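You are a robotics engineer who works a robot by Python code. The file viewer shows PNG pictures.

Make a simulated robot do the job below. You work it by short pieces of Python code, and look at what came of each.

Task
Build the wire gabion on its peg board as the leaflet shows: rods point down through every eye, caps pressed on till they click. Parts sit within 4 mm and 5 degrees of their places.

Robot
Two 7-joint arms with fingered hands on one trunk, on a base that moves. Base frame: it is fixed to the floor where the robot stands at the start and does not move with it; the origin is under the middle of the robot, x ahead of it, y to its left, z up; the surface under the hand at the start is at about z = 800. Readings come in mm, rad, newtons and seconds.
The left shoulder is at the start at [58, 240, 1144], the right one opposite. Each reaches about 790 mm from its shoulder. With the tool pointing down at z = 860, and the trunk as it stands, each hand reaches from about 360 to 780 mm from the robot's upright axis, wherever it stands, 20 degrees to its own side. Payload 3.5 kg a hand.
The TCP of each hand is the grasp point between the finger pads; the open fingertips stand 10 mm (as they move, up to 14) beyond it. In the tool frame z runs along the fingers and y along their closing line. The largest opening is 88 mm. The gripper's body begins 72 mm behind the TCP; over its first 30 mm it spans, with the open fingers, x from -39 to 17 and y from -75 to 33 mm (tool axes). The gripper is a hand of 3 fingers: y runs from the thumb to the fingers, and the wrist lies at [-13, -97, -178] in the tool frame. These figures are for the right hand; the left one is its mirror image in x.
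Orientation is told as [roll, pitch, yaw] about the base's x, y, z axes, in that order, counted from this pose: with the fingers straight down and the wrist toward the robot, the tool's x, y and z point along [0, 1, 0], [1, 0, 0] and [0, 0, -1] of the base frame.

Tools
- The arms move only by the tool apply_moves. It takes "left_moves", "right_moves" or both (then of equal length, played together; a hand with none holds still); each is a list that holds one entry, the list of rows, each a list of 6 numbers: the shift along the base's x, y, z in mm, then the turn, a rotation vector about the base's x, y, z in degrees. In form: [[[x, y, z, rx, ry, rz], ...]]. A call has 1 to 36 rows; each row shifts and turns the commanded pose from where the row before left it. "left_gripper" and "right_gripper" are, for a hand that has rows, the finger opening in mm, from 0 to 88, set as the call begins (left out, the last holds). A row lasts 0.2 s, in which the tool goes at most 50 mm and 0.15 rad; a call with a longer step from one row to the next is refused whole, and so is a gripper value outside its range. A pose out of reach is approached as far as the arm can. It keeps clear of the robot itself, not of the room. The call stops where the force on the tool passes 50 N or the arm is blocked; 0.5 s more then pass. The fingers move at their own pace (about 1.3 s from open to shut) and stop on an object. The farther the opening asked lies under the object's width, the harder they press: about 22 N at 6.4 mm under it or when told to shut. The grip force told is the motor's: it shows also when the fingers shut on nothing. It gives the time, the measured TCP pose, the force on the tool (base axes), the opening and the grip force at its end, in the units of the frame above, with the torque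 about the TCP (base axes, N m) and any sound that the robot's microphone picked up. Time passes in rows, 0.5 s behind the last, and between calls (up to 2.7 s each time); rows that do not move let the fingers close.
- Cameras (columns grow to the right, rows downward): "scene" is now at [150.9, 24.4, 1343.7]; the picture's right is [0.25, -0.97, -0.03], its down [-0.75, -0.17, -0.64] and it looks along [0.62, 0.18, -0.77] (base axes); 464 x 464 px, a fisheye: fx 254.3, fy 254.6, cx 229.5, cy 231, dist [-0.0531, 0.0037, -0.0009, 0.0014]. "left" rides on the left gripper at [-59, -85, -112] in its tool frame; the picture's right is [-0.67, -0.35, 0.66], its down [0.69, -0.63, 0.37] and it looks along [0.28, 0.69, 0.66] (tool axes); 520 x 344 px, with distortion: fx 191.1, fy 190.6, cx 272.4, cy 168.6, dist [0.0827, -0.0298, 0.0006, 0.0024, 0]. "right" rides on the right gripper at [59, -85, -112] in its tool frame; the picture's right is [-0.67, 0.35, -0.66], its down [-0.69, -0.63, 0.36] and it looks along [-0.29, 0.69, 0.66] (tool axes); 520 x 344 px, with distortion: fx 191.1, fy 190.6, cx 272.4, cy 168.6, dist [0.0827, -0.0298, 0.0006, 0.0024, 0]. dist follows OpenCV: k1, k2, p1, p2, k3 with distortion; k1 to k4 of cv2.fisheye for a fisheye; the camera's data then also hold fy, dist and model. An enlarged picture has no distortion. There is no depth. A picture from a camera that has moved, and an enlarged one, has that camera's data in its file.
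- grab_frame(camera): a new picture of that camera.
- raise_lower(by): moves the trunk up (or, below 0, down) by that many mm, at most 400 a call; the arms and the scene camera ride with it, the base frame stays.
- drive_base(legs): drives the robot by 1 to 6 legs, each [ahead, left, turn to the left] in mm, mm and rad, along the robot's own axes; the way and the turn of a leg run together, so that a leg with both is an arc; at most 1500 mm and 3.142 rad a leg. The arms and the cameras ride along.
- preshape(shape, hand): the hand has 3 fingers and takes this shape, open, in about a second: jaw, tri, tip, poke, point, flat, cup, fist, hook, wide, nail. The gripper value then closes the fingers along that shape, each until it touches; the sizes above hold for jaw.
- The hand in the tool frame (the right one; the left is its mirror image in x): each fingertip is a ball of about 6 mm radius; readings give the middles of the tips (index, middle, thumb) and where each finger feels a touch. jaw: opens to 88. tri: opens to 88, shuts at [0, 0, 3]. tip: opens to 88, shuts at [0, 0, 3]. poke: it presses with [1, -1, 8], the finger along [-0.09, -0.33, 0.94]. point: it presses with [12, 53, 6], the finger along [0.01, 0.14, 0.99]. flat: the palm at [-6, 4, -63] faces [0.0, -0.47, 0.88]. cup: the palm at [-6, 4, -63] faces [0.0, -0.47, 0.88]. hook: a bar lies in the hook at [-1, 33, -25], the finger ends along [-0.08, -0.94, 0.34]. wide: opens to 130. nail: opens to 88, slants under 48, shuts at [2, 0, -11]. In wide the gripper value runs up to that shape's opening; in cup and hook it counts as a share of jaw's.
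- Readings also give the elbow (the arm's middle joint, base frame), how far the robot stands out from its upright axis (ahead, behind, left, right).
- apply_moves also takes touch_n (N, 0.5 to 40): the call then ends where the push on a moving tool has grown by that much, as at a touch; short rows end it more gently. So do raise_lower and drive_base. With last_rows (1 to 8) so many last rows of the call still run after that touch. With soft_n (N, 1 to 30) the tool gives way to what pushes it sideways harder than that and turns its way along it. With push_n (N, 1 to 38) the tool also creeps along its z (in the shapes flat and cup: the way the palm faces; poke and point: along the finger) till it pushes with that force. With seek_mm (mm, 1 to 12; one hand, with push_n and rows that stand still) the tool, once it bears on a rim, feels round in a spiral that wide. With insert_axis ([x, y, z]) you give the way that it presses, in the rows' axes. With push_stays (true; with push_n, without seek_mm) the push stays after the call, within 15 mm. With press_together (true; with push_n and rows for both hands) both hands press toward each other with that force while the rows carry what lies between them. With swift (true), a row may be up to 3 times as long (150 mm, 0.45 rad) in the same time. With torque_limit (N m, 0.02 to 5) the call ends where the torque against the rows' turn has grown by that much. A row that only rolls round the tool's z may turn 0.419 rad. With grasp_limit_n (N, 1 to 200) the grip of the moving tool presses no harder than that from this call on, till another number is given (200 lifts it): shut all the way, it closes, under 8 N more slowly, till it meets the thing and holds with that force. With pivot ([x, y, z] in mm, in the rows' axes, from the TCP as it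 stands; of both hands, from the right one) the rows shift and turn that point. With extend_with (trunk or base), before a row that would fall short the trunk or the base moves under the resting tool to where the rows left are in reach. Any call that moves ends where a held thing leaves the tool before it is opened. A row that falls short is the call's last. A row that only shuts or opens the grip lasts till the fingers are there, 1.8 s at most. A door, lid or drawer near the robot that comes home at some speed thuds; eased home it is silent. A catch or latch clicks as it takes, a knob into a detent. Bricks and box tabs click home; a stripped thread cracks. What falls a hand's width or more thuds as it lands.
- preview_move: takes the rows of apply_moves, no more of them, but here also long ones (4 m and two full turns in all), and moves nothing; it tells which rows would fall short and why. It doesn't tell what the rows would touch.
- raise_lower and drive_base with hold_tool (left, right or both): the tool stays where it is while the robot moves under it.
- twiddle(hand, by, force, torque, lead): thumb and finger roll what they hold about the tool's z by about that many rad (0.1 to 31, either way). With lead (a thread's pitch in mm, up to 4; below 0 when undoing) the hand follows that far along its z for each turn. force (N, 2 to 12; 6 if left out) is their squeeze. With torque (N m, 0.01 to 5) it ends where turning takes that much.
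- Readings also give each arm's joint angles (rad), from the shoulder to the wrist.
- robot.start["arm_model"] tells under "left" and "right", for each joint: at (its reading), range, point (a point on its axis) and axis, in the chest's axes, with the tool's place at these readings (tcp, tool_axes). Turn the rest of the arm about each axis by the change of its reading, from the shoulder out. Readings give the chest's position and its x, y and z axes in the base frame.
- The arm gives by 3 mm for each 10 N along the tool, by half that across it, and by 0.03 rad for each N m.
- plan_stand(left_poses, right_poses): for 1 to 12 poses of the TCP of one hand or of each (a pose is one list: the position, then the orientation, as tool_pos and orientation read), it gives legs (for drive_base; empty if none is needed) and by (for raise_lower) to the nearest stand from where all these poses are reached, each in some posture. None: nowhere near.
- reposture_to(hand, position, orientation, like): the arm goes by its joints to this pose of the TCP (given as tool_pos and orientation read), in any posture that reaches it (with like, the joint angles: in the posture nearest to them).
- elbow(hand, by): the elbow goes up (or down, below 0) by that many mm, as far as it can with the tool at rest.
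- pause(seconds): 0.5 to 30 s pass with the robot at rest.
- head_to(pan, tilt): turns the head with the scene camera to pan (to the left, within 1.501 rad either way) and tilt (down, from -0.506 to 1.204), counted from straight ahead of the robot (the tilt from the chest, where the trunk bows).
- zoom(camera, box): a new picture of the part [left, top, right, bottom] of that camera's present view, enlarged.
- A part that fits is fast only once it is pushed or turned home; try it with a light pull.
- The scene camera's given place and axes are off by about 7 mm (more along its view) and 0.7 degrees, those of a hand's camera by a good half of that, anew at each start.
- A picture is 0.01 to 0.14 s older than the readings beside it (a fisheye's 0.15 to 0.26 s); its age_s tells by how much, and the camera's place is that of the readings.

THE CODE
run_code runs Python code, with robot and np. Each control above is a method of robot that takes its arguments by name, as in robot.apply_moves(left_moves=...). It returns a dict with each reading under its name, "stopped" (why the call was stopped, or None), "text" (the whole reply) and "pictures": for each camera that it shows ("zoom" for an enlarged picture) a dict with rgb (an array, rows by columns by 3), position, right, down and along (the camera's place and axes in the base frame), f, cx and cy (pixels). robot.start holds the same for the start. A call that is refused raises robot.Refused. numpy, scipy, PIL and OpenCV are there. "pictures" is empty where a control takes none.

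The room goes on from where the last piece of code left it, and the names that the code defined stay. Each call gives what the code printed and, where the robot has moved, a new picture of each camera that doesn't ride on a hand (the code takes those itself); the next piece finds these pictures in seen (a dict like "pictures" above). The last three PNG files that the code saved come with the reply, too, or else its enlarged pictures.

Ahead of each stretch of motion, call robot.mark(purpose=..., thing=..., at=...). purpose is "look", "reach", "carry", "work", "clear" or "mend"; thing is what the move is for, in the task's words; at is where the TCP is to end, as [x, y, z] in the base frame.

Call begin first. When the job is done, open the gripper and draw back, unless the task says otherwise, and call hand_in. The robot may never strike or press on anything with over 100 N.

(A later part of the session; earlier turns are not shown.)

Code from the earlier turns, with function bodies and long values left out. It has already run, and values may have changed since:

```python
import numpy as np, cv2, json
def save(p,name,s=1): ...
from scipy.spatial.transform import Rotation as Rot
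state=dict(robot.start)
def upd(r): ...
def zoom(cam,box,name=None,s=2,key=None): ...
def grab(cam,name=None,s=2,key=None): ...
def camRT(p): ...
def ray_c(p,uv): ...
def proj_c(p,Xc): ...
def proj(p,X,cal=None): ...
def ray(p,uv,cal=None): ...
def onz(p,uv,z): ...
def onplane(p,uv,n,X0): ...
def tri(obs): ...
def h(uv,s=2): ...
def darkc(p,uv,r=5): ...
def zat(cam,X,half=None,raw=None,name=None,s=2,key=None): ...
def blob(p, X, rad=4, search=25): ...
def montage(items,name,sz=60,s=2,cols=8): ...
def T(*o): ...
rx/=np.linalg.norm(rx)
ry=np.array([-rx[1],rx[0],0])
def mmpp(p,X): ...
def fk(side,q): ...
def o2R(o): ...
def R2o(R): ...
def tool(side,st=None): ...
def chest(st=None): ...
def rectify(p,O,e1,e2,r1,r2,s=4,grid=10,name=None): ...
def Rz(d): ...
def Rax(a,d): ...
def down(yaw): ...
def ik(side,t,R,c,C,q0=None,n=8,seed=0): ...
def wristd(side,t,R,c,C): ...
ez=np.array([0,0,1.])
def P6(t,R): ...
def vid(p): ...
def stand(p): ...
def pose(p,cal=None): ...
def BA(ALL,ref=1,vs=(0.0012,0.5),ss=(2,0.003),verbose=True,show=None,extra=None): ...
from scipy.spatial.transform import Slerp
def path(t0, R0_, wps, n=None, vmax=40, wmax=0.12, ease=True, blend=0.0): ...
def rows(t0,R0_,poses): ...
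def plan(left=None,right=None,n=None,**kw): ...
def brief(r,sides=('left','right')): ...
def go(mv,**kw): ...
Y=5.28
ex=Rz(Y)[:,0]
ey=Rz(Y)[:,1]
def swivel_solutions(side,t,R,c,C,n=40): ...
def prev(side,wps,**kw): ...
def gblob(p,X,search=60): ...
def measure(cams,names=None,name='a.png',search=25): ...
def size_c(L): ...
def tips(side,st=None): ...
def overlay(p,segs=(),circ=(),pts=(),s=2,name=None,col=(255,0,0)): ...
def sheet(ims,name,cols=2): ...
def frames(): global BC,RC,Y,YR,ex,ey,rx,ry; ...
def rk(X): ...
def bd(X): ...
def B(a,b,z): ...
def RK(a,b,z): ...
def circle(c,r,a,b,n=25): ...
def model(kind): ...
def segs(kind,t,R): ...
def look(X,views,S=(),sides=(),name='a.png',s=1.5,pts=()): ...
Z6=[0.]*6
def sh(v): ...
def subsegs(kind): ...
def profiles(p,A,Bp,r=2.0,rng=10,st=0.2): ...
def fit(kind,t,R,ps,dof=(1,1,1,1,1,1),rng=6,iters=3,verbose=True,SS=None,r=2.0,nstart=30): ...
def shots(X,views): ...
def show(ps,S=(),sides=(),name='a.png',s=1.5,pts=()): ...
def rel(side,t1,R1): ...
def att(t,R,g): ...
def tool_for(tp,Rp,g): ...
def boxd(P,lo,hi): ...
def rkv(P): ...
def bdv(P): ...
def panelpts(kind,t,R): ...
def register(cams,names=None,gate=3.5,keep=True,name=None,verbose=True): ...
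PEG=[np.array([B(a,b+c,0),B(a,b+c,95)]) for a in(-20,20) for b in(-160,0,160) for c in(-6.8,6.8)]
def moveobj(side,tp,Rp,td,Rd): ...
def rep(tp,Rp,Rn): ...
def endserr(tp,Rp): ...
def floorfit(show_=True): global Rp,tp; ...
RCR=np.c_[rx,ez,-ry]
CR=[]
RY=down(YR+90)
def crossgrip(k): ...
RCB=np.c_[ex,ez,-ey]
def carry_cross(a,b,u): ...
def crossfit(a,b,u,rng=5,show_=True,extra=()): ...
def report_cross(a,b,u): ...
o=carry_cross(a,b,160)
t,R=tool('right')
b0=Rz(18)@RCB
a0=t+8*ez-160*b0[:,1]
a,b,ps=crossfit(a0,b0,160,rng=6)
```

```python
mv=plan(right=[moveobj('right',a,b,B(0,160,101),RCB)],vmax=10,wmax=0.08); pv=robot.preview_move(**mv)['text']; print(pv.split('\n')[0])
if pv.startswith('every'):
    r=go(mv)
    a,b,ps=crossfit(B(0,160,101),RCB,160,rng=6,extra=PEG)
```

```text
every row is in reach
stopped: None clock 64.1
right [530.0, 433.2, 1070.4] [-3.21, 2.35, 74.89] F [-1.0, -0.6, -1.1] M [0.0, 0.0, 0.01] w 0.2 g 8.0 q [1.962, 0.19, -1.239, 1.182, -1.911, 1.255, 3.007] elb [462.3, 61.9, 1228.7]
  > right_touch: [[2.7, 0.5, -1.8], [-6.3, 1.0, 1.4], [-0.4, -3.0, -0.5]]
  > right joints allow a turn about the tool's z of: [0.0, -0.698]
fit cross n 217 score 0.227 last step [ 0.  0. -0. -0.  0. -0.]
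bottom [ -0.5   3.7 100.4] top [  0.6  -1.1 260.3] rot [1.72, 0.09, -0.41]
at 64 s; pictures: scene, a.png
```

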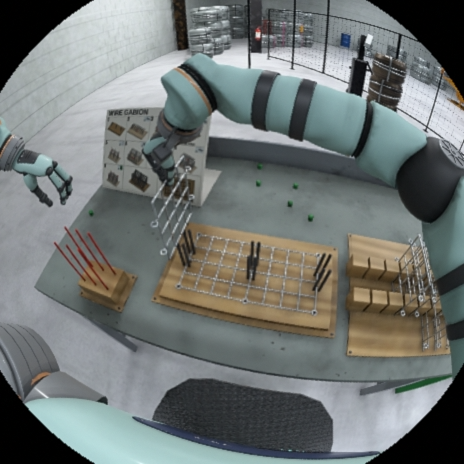

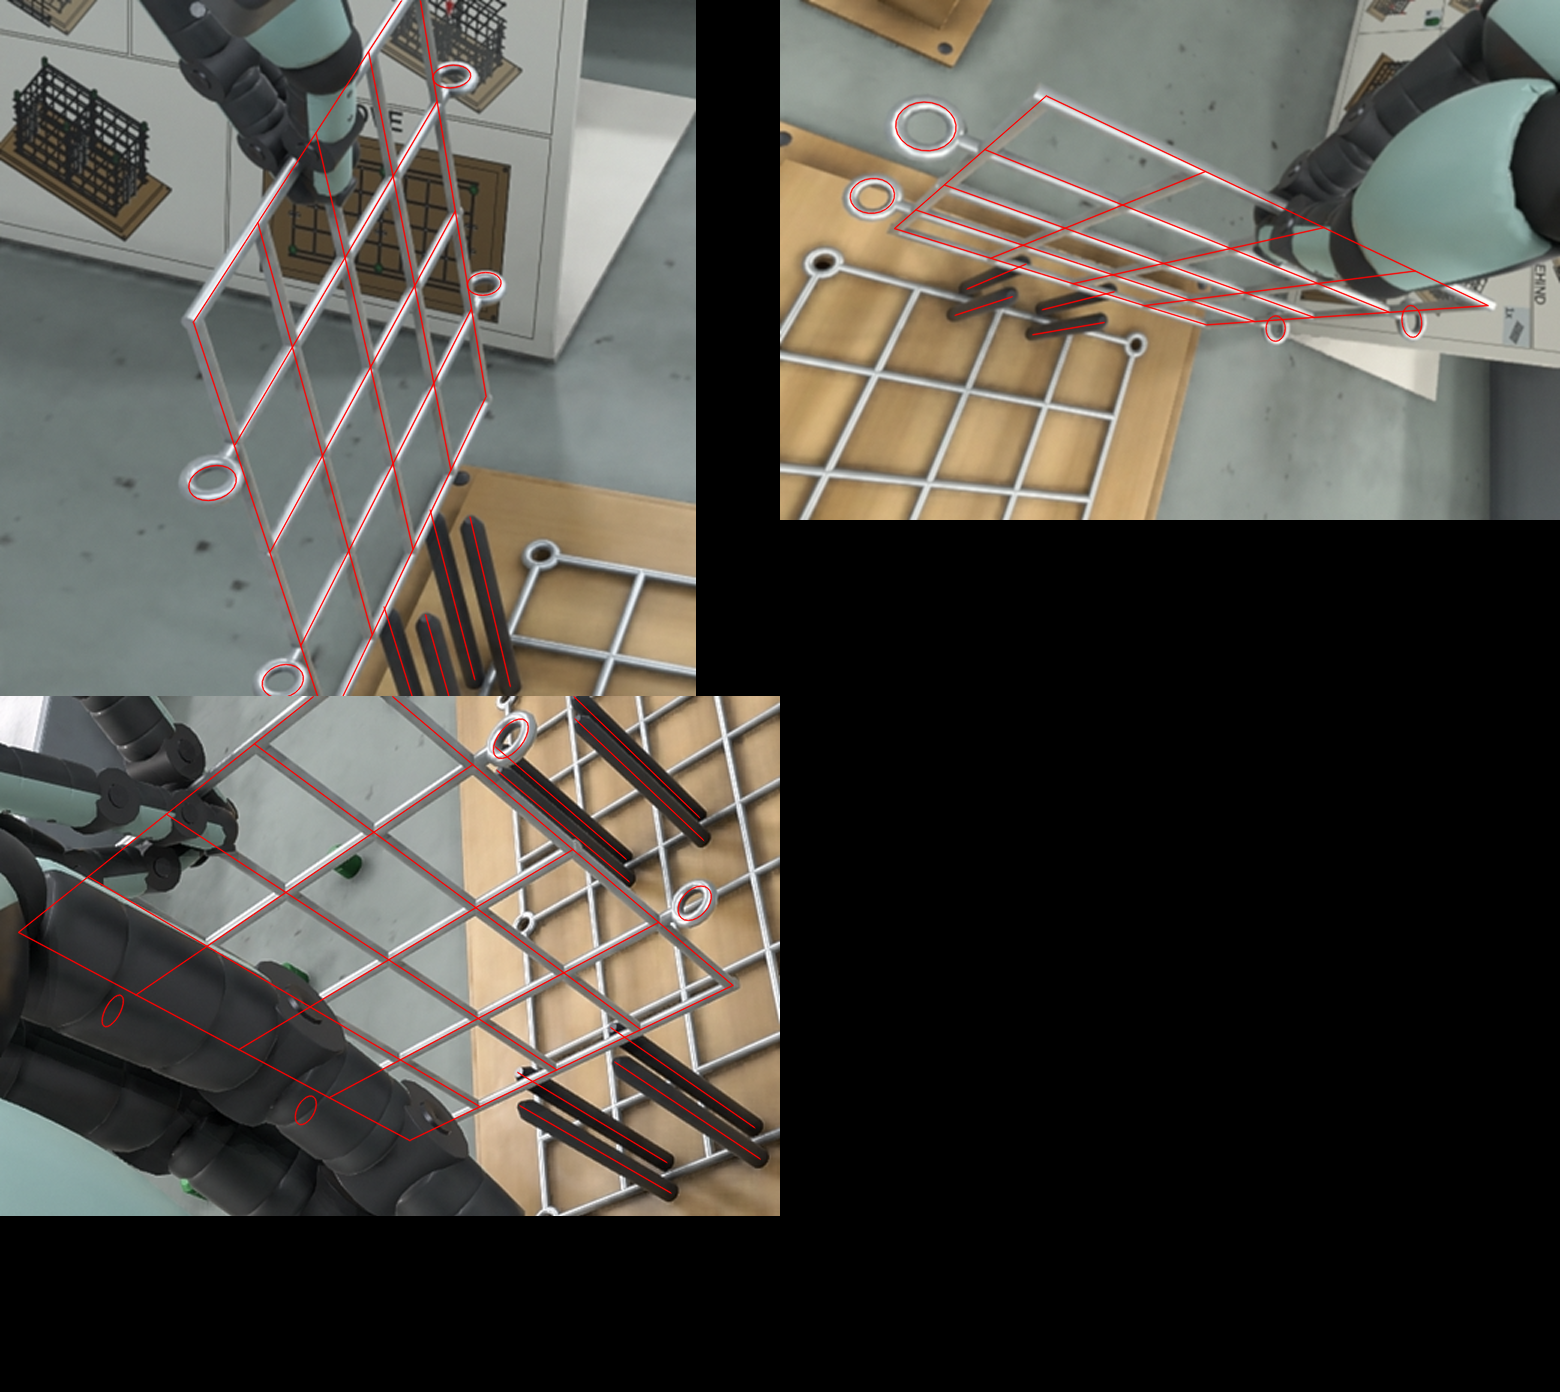

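```python
def lower_cross(a,b,u,yaw=0,zend=9.0):
    t,R=tool('right'); eb=bd(a)-[0,u,0]; et=bd(a+160*b[:,1])-[0,u,0]
    d1=-eb[0]*ex-eb[1]*ey; d2=-eb[0]*ex-et[1]*ey
    wps=[(t+d1-1.5*ez,R),(t+d1-(eb[2]-86)*ez,R),(t+d2-(eb[2]-50)*ez,Rz(yaw)@R),(t+d2-(eb[2]-zend)*ez,Rz(yaw)@R)]
    mv=plan(right=wps,vmax=5); pv=robot.preview_move(**mv)['text']; print(pv.split('\n')[0])
    if not pv.startswith('every'): return None
    r=go(mv,touch_n=3); return B(0,u,eb[2]+tool('right')[0][2]-t[2])
o=lower_cross(a,b,160,yaw=5)
if o is not None: a,b,ps=crossfit(o,RCB,160,rng=4)
```

```text
every row is in reach
stopped: None clock 68.6
right [530.3, 434.1, 981.2] [-3.5, 2.35, 79.7] F [0.7, 0.1, -1.3] M [-0.02, 0.02, -0.03] w 0.2 g 8.2 q [1.765, 0.136, -1.258, 1.21, -2.039, 1.159, 2.969] elb [468.3, 58.1, 1161.1]
  > right_touch: [[2.9, -0.9, -2.9], [-6.1, 0.1, 2.3], [0.1, -2.9, -1.0]]
  > right joints allow a turn about the tool's z of: [0.0, -0.698]
fit cross n 223 score 0.209 last step [ 0.  0. -0. -0.  0. -0.]
bottom [-2.9 -0.1  9.1] top [  1.2   0.2 169. ] rot [-0.09, 1.99, -1.5]
at 69 s; pictures: scene, a.png
```

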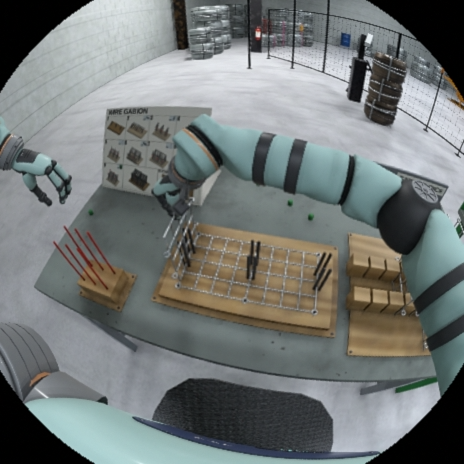

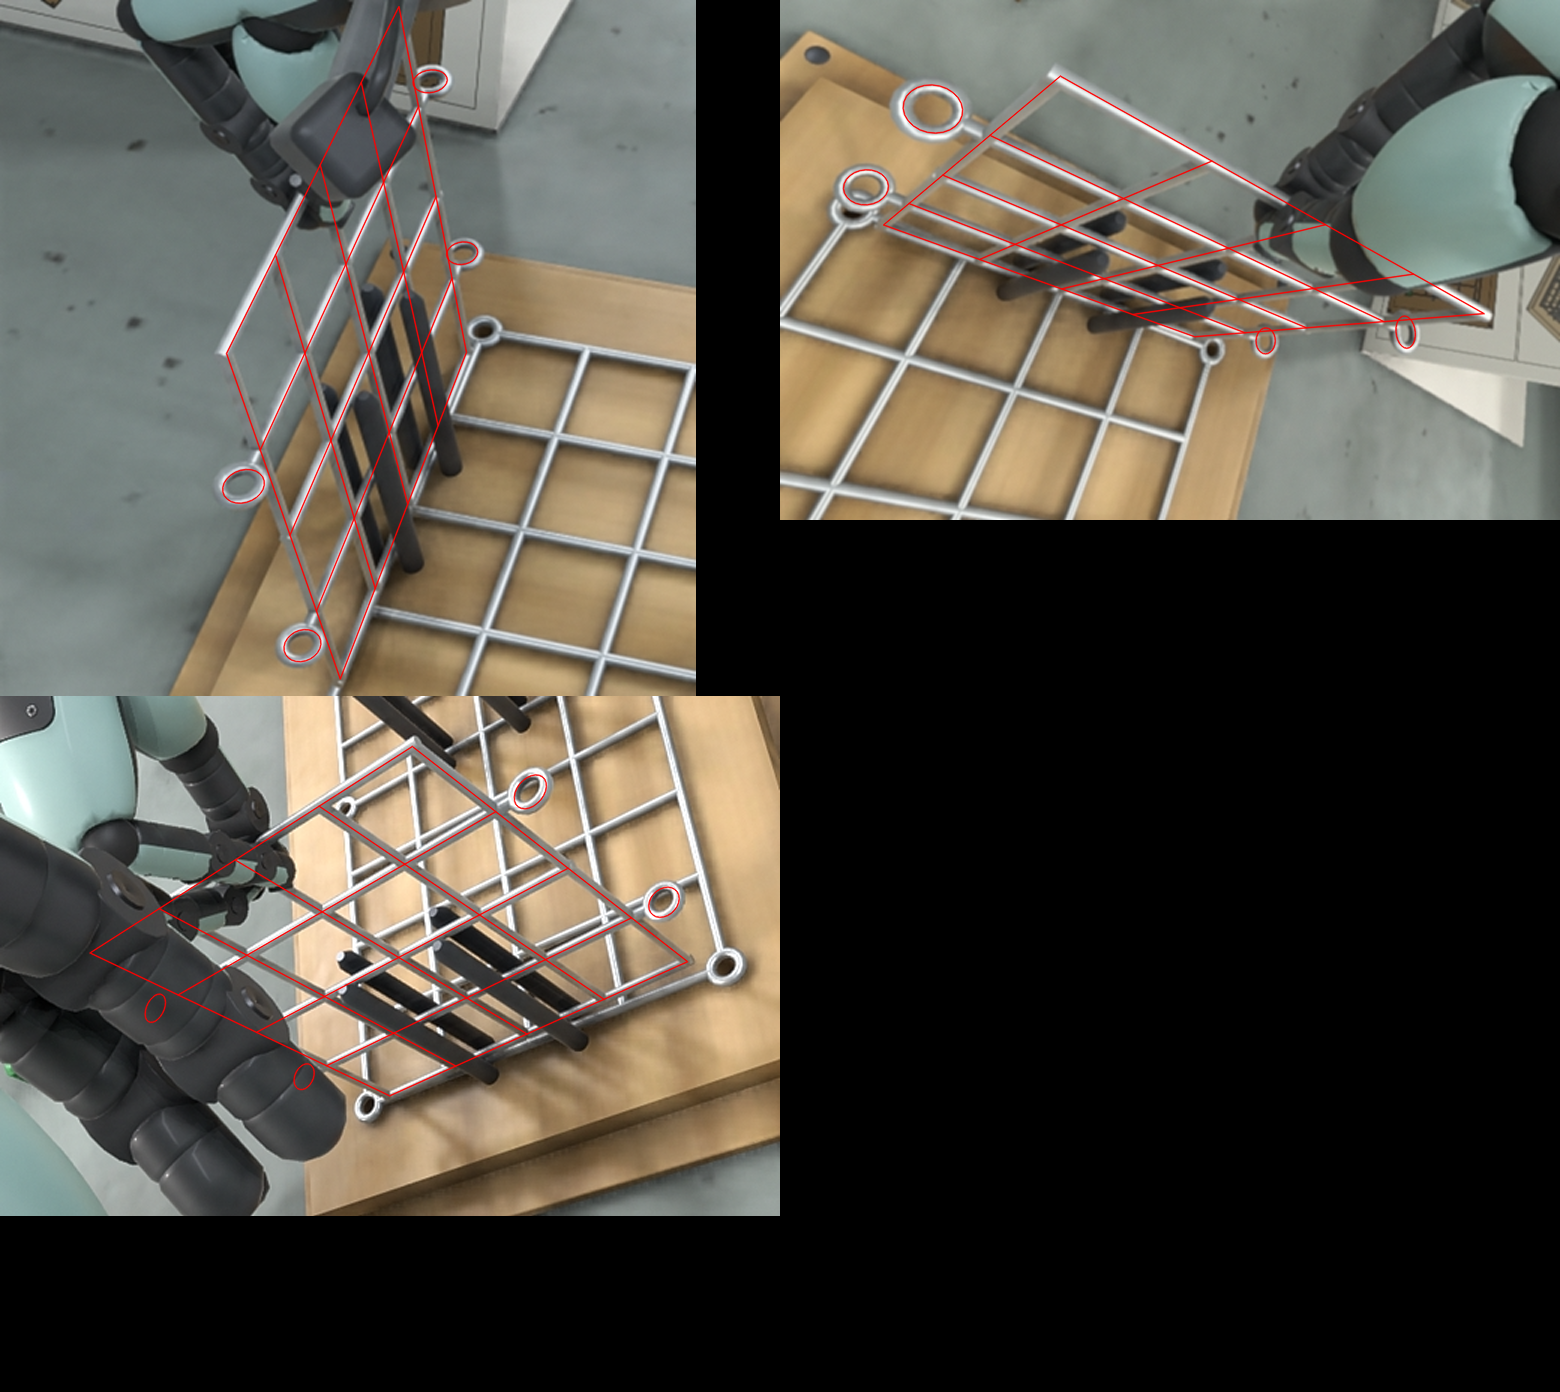

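```python
t,R=tool('right')
tN,RN=moveobj('right',a,b,B(0,160,9),Slerp([0,1],Rot.from_matrix([b,RCB]))(1).as_matrix())
mv=plan(right=[(tN,RN)],n=3); mv['right_moves'][0]+=[sh(-2.0*ez)]
print(robot.preview_move(**mv)['text'].split('\n')[0])
r=go(mv,touch_n=3)
a,b,ps=crossfit(B(0,160,7),RCB,160,rng=3)
```

```text
every row is in reach
stopped: None clock 69.7
right [529.8, 434.0, 978.3] [-4.47, 1.95, 77.81] F [-0.3, 1.2, -1.0] M [0.01, -0.04, 0.01] w 0.2 g 8.2 q [1.719, 0.126, -1.215, 1.237, -2.161, 1.204, 3.012] elb [468.4, 58.3, 1150.4]
  > right_touch: [[2.0, -1.2, -2.9], [-5.5, 0.1, 2.5], [0.0, -3.2, -0.9]]
  > right joints allow a turn about the tool's z of: [0.0, -0.873]
fit cross n 223 score 0.191 last step [ 0.  0. -0. -0.  0. -0.]
bottom [-0.1  0.6  7.4] top [ -0.    0.1 167.4] rot [0.16, 2.1, -0.03]
at 70 s; pictures: scene, a.png
```

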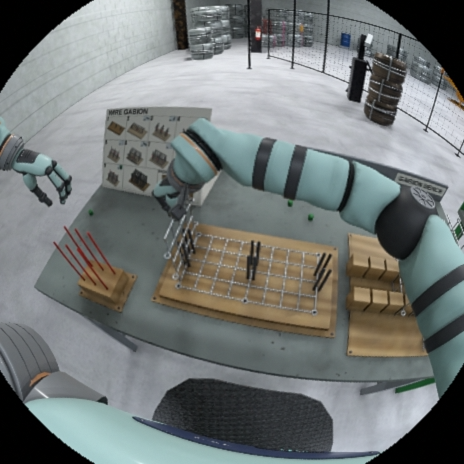

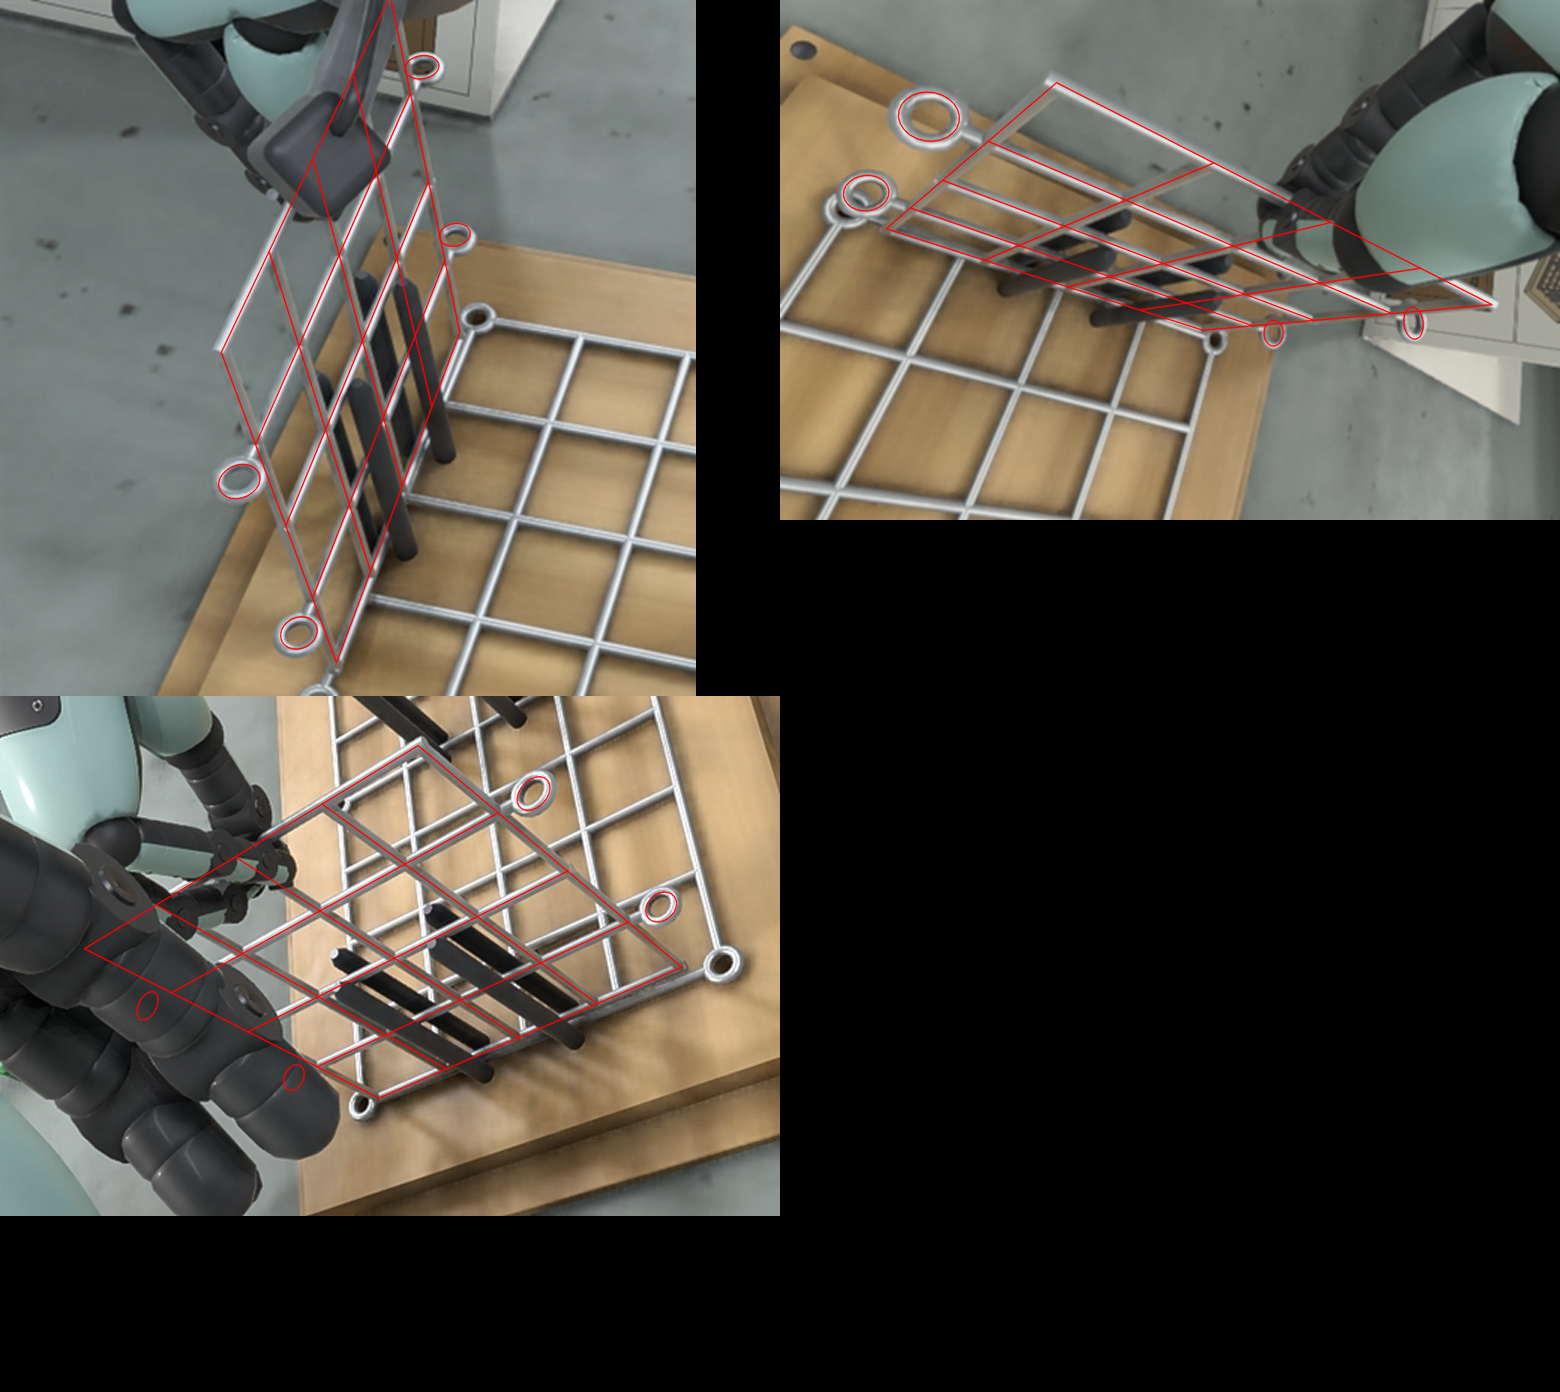

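```python
mv={'right_moves':[[[0,0,0,0,0,-1.4],[0,0,-0.3,0,0,-1.3],[0,0,-0.8,0,0,0]]]}
print(robot.preview_move(**mv)['text'].split('\n')[0])
r=go(mv,touch_n=3)
a,b,ps=crossfit(a,b,160,rng=2,show_=False)
```

```text
every row is in reach
stopped: None clock 70.6
right [530.0, 434.3, 977.9] [-4.47, 2.06, 75.11] F [0.7, -0.3, 0.4] M [-0.02, -0.03, 0.02] w 0.2 g 8.2 q [1.655, 0.094, -1.117, 1.248, -2.327, 1.314, 3.012] elb [463.9, 58.7, 1131.7]
  > right_touch: [[2.5, -0.8, -3.0], [-6.0, -0.6, 3.2], [0.1, -3.5, -1.0]]
  > right joints allow a turn about the tool's z of: [0.0, -0.873]
fit cross n 222 score 0.2 last step [ 0.  0.  0.  0.  0. -0.]
bottom [0.4 0.4 6.9] top [  0.1   0.  166.9] rot [0.14, 1.08, 0.11]
at 71 s; pictures: scene, 983_zoom.png, 985_zoom.png, 987_zoom.png
```

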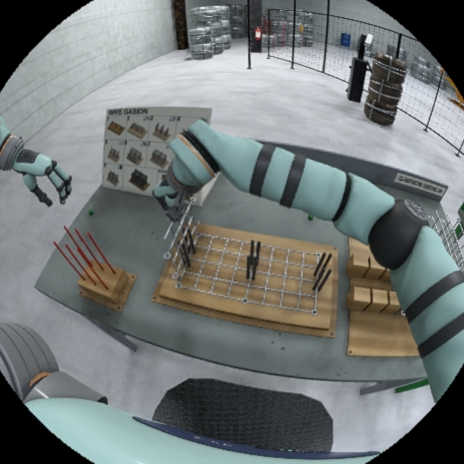

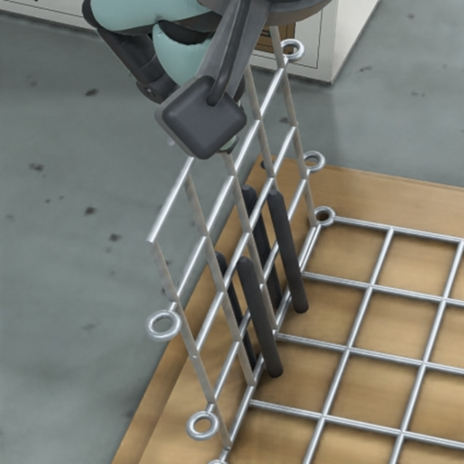

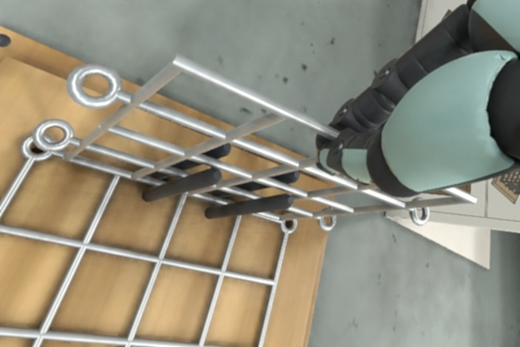

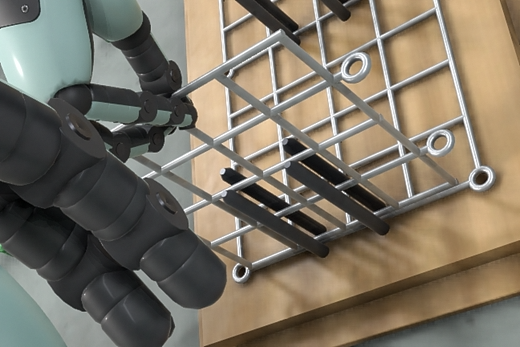

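```python
robot.mark(purpose='clear',thing='cross panel',at=(tool('right')[0]+30*ez).tolist())
r=go({'right_moves':[[Z6,Z6]]},right_gripper=20)
t,R=tool('right'); G=crossgrip(1)+np.array(1.2*ry)
robot.mark(purpose='reach',thing='cross panel',at=G.tolist())
mv=plan(right=[(t+30*ez,R),(t+50*ez-60*ey,Rz(5)@R),(G+55*ez+40*ry,RY),(G+22*ez,RY)],vmax=42,blend=0.4)
pv=robot.preview_move(**mv)['text']; print(pv.split('\n')[0])
if pv.startswith('every'):
    r=go(mv)
    a,b,ps=crossfit(a,b,160,rng=3,show_=False); XL=(a,b)
    ps2=shots(RK(0,48,930),[('scene',39),('right',130),('left',44)])
    a,b=fit('cross',*CR[1],ps2,rng=2); print(rk(a),rk(a+160*b[:,1])); print([rk(x) for x in tips('right')])
    show(ps2,segs('cross',a,b),['right']); show(ps,segs('cross',*XL),name='b.png')
```

```text
stopped: None clock 72.1
right [529.9, 434.0, 978.2] [-4.47, 1.95, 75.11] F [0.1, -0.8, -0.1] M [0.0, 0.0, -0.01] w 18.7 g 0.1 q [1.655, 0.094, -1.119, 1.248, -2.325, 1.314, 3.014] elb [465.4, 62.0, 1133.0]
  > left_mean force: [0.01, 0.06, 0.07]
  > right_mean force: [0.32, -0.09, 0.82]
  > right joints allow a turn about the tool's z of: [0.0, -0.873]
every row is in reach
stopped: None clock 76.4
right [590.8, -114.2, 990.6] [-0.06, -0.06, 94.94] F [-0.6, 0.7, -1.3] M [-0.02, -0.03, 0.0] w 18.7 g 0.1 q [1.0, 1.438, -0.744, 1.609, -1.464, 1.646, 1.443] elb [343.0, -321.5, 1152.9]
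  > right joints allow a turn about the tool's z of: [1.047, -5.061]
fit cross n 225 score 0.224 last step [-0.  0.  0. -0.  0. -0.]
bottom [0.4 0.2 6.8] top [  0.    0.2 166.8] rot [-0.01, 0.75, 0.12]
fit cross n 220 score 0.23 last step [-0. -0. -0.  0. -0. -0.]
[ 0.3 49.9  2.1] [  0.3  47.1 162.1]
[array([ -5.9,  66.6, 181.6]), array([  7.8,  66.8, 182.7]), array([ -0.8,  32.4, 182.4])]
at 76 s; pictures: scene, a.png, b.png
```

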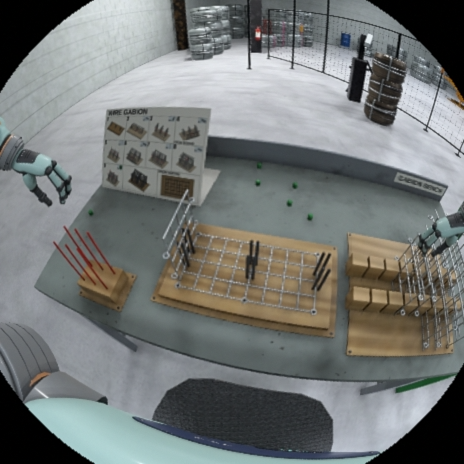

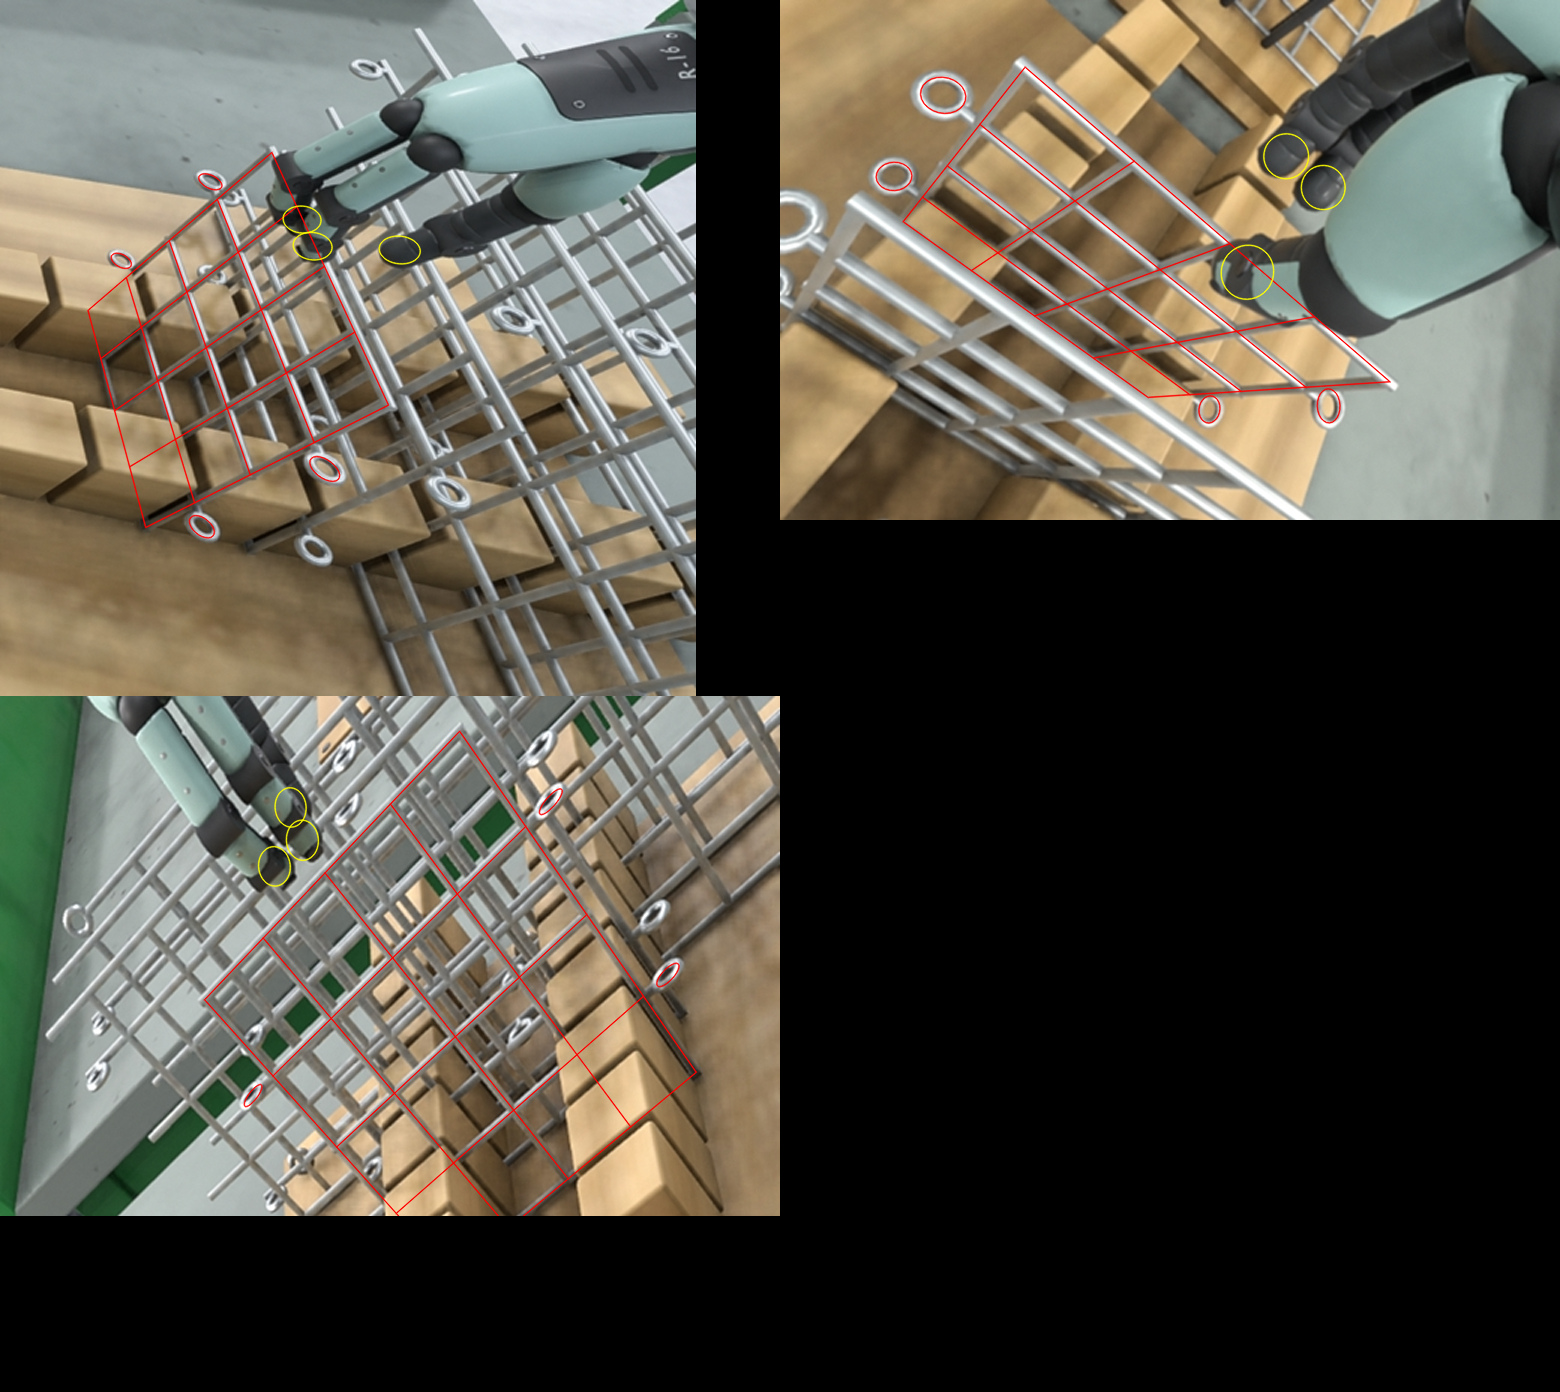

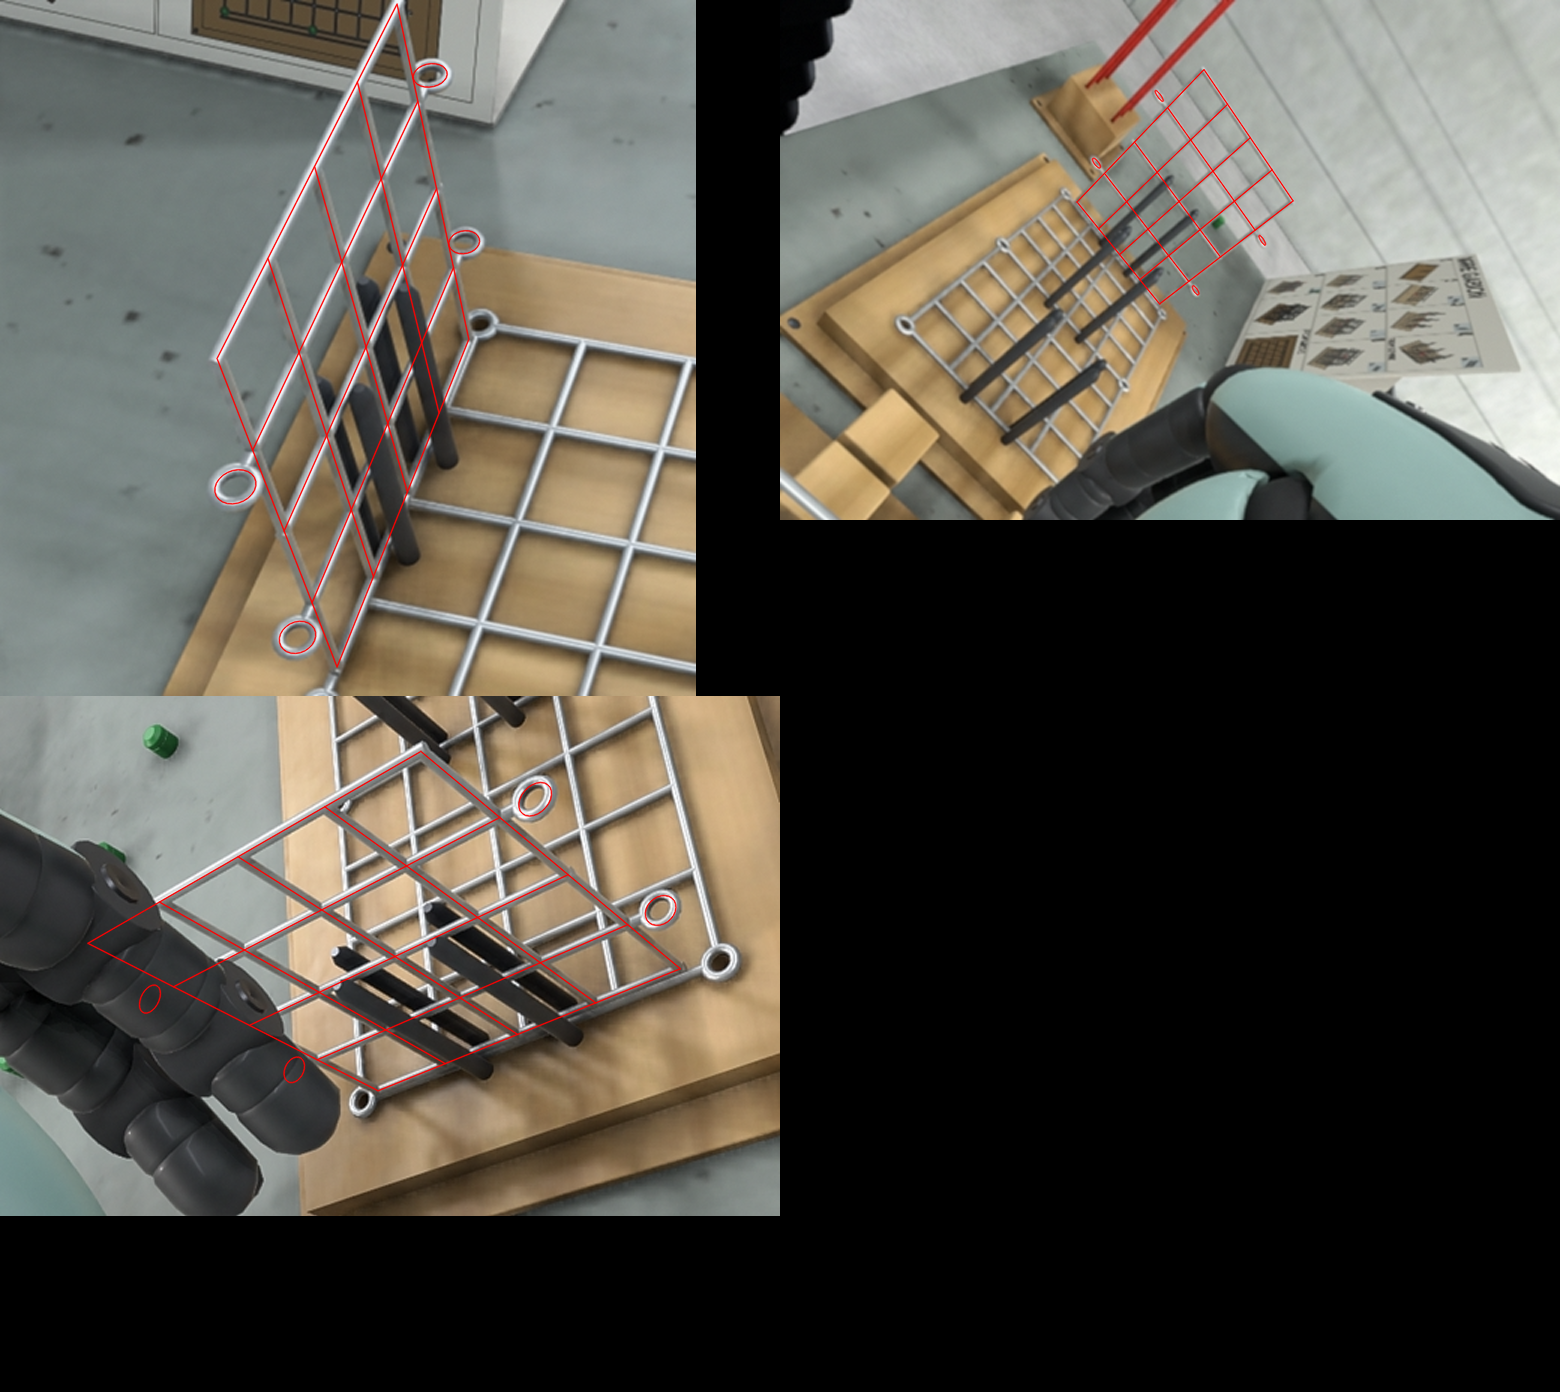

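```python
def pick_cross(a,b,yslot,width=1.0):
    tt=np.array([rk(x) for x in tips('right')]); top=rk(a+160*b[:,1])
    d=(top[0]-(tt[0,0]+tt[1,0])/2+0.3)*rx+((top[1]+yslot)/2-((tt[0,1]+tt[1,1])/2+tt[2,1])/2)*ry; dz=top[2]-3.0-tt[:,2].mean()
    r=go({'right_moves':[[sh(d+dz*0.5*ez),sh(dz*0.35*ez),sh(dz*0.15*ez)]]})
    r=go({'right_moves':[[Z6,Z6]]},right_gripper=width,grasp_limit_n=200); print(state['right_fingertips'])
pick_cross(a,b,50)
robot.mark(purpose='carry',thing='cross panel',at=B(0,0,166).tolist())
r=go({'right_moves':[[sh(4*ez),sh(10*ez),sh(10*ez),Z6,Z6]]}); print(state['right_fingertips'])
ps=shots(RK(0,48,950),[('scene',39),('right',130),('left',44)])+[zat('right',tool('right')[0],half=45)]
a,b=fit('cross',a+24*ez,b,ps,rng=4); print(rk(a),rk(a+160*b[:,1]),np.degrees(Rot.from_matrix(RCR.T@b).as_rotvec()),rel('right',a+160*b[:,1],b)[0])
show(ps,segs('cross',a,b),['right'])
```

```text
stopped: None clock 77.4
right [590.6, -115.7, 965.6] [-0.06, -0.06, 94.94] F [0.7, -0.4, -0.3] M [0.02, 0.0, -0.01] w 18.7 g 0.0 q [0.955, 1.421, -0.752, 1.606, -1.464, 1.599, 1.429] elb [342.0, -320.0, 1142.1]
  > right joints allow a turn about the tool's z of: [1.047, -5.061]
stopped: None clock 79.1
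right [591.2, -117.0, 964.9] [-0.06, 0.06, 94.77] F [0.2, -0.1, 0.3] M [-0.09, 0.0, -0.1] w 0.0 g 22.1 q [0.955, 1.421, -0.752, 1.607, -1.466, 1.595, 1.433] elb [342.2, -322.3, 1144.4]
  > left_mean force: [-0.22, 0.14, 0.19]
  > right_mean force: [-0.09, -0.05, 0.18]
  > right_touch: [[7.4, 5.1, -8.4], [-5.4, 3.4, -0.1], [0.3, 1.5, -0.4]]
  > right joints allow a turn about the tool's z of: [1.047, -5.061]
[[5.7, 1.8, 2.0], [-9.0, 0.9, 1.1], [0.9, 2.8, 0.7]]
stopped: None clock 80.3
right [591.2, -116.5, 989.9] [-0.06, 0.17, 94.65] F [0.0, -0.1, -1.2] M [-0.1, 0.0, -0.1] w 0.0 g 21.9 q [1.0, 1.442, -0.744, 1.609, -1.464, 1.648, 1.442] elb [341.0, -321.6, 1152.9]
  > left_mean force: [-0.43, -0.03, -0.42]
  > right_mean force: [0.77, -0.94, -1.29]
  > right_touch: [[5.1, 5.9, -9.3], [-5.7, 3.5, 0.3], -]
  > right joints allow a turn about the tool's z of: [1.047, -5.061]
[[5.0, 2.2, 3.4], [-9.0, 0.9, 1.1], [-0.3, 2.0, -0.5]]
fit cross n 236 score 0.209 last step [ 0.  0. -0. -0. -0. -0.]
[-6.  50.6 35.4] [  1.6  51.9 195.3] [-0.5  0.9 -2.7] [ -2.7   4.2 -11.2]
at 80 s; pictures: scene, a.png
```

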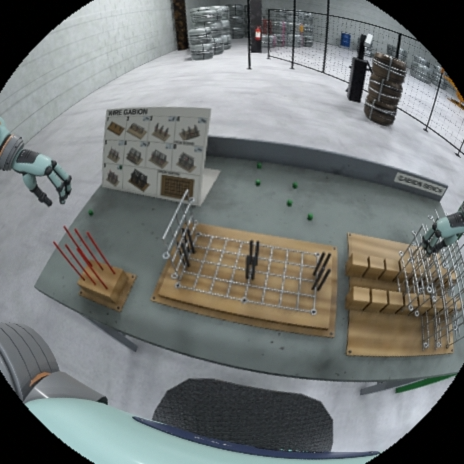

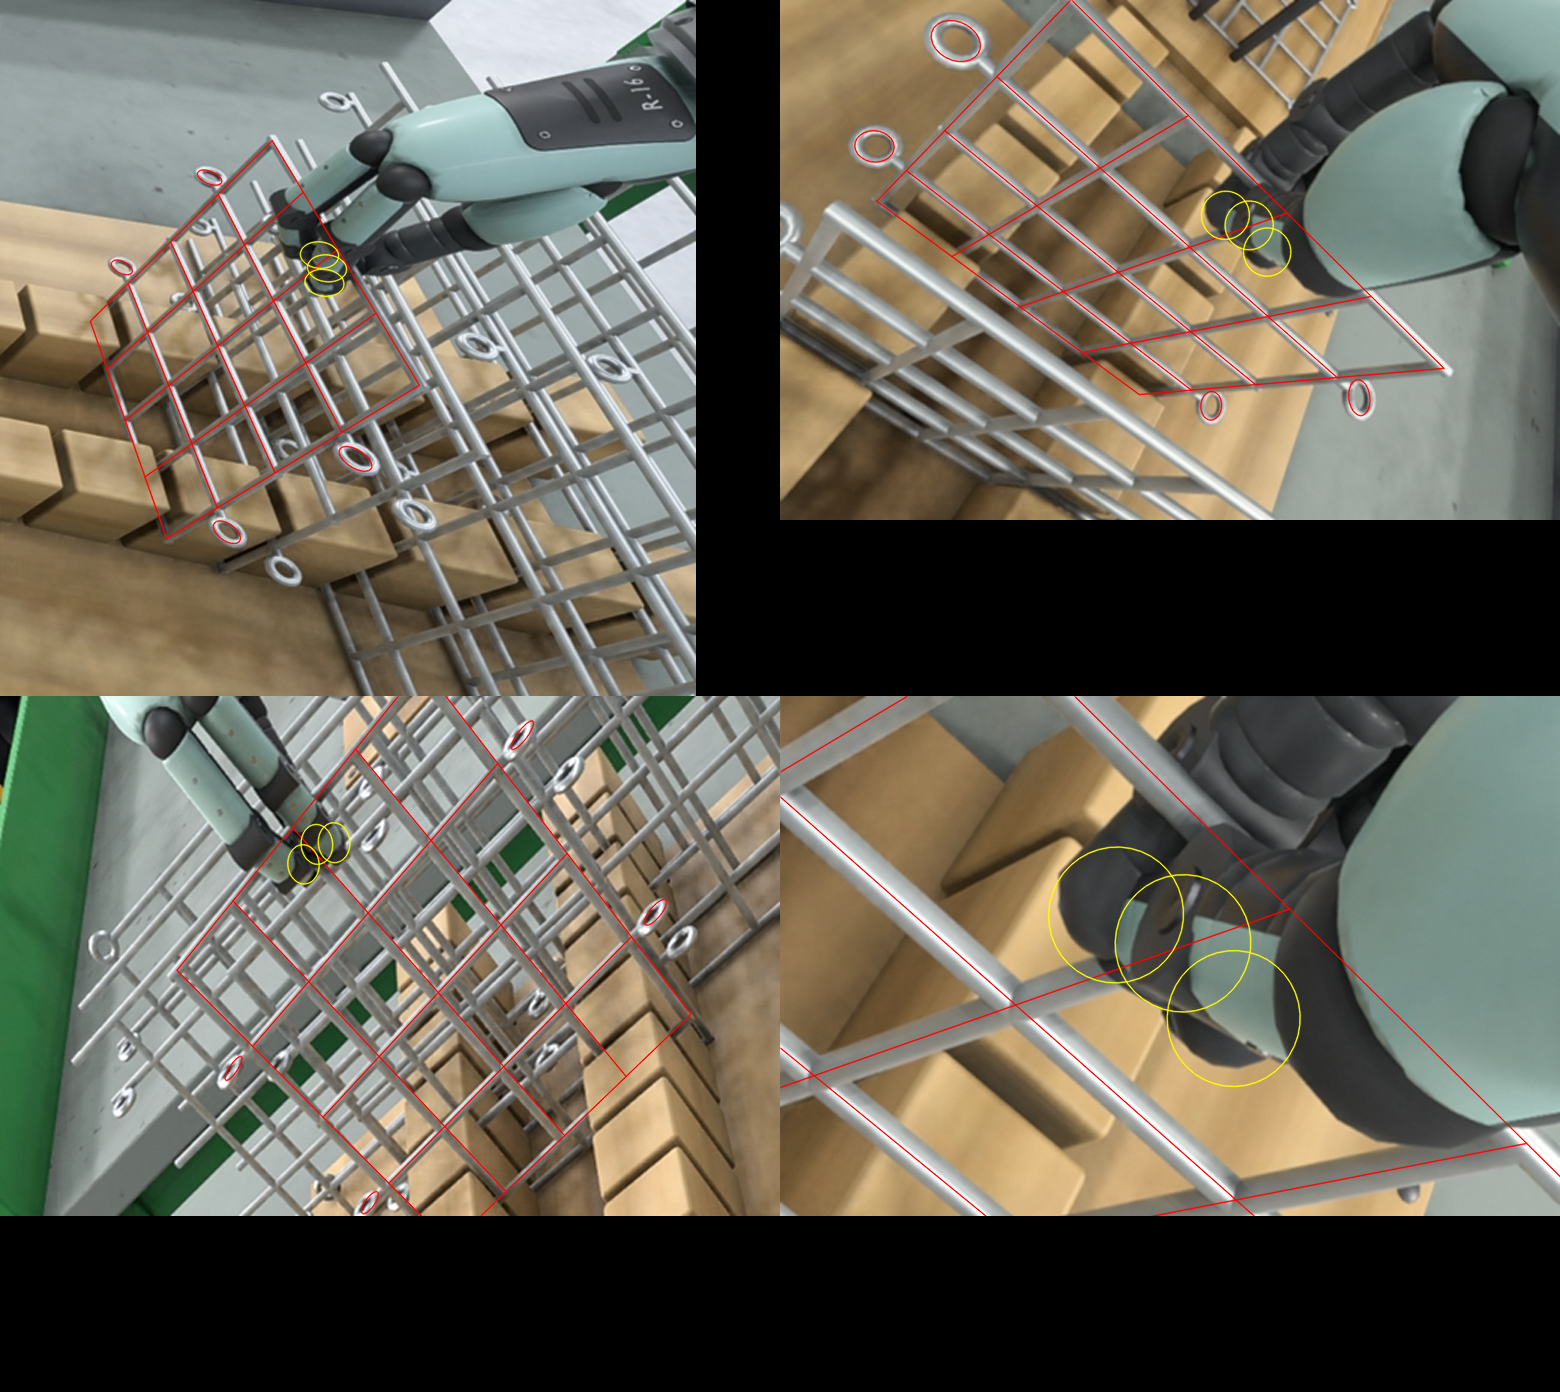

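```python
r=go({'right_moves':[[Z6,Z6,Z6]]},grasp_limit_n=3); print(state['right_fingertips'])
ps=shots(RK(0,48,950),[('scene',39),('right',130),('left',44)])+[zat('right',tool('right')[0],half=45)]
a,b=fit('cross',a-3*ez,b,ps,rng=6); print(rk(a),rk(a+160*b[:,1]),np.degrees(Rot.from_matrix(RCR.T@b).as_rotvec()),rel('right',a+160*b[:,1],b)[0])
show(ps,segs('cross',a,b),['right'])
```

```text
stopped: None clock 81.3
right [591.1, -116.2, 989.9] [-0.06, -0.06, 94.77] F [0.6, 0.6, -1.6] M [-0.02, -0.01, -0.01] w 0.0 g 4.0 q [0.998, 1.44, -0.744, 1.607, -1.463, 1.648, 1.44] elb [341.0, -321.6, 1152.9]
  > left_mean force: [0.02, 0.08, 0.17]
  > right_mean force: [-0.3, -0.01, -1.71]
  > right_touch: [[6.3, 5.0, -8.8], [-4.3, 4.2, 2.3], -]
  > right joints allow a turn about the tool's z of: [1.047, -5.061]
[[6.0, 4.0, 3.3], [-9.1, 3.4, 2.6], [1.3, 1.6, 0.5]]
fit cross n 237 score 0.206 last step [ 0.  0. -0. -0.  0. -0.]
[-5.6 50.1 33.9] [  1.2  51.6 193.8] [-0.5  0.8 -2.4] [-2.4  3.6 -9.8]
at 81 s; pictures: scene, a.png
```

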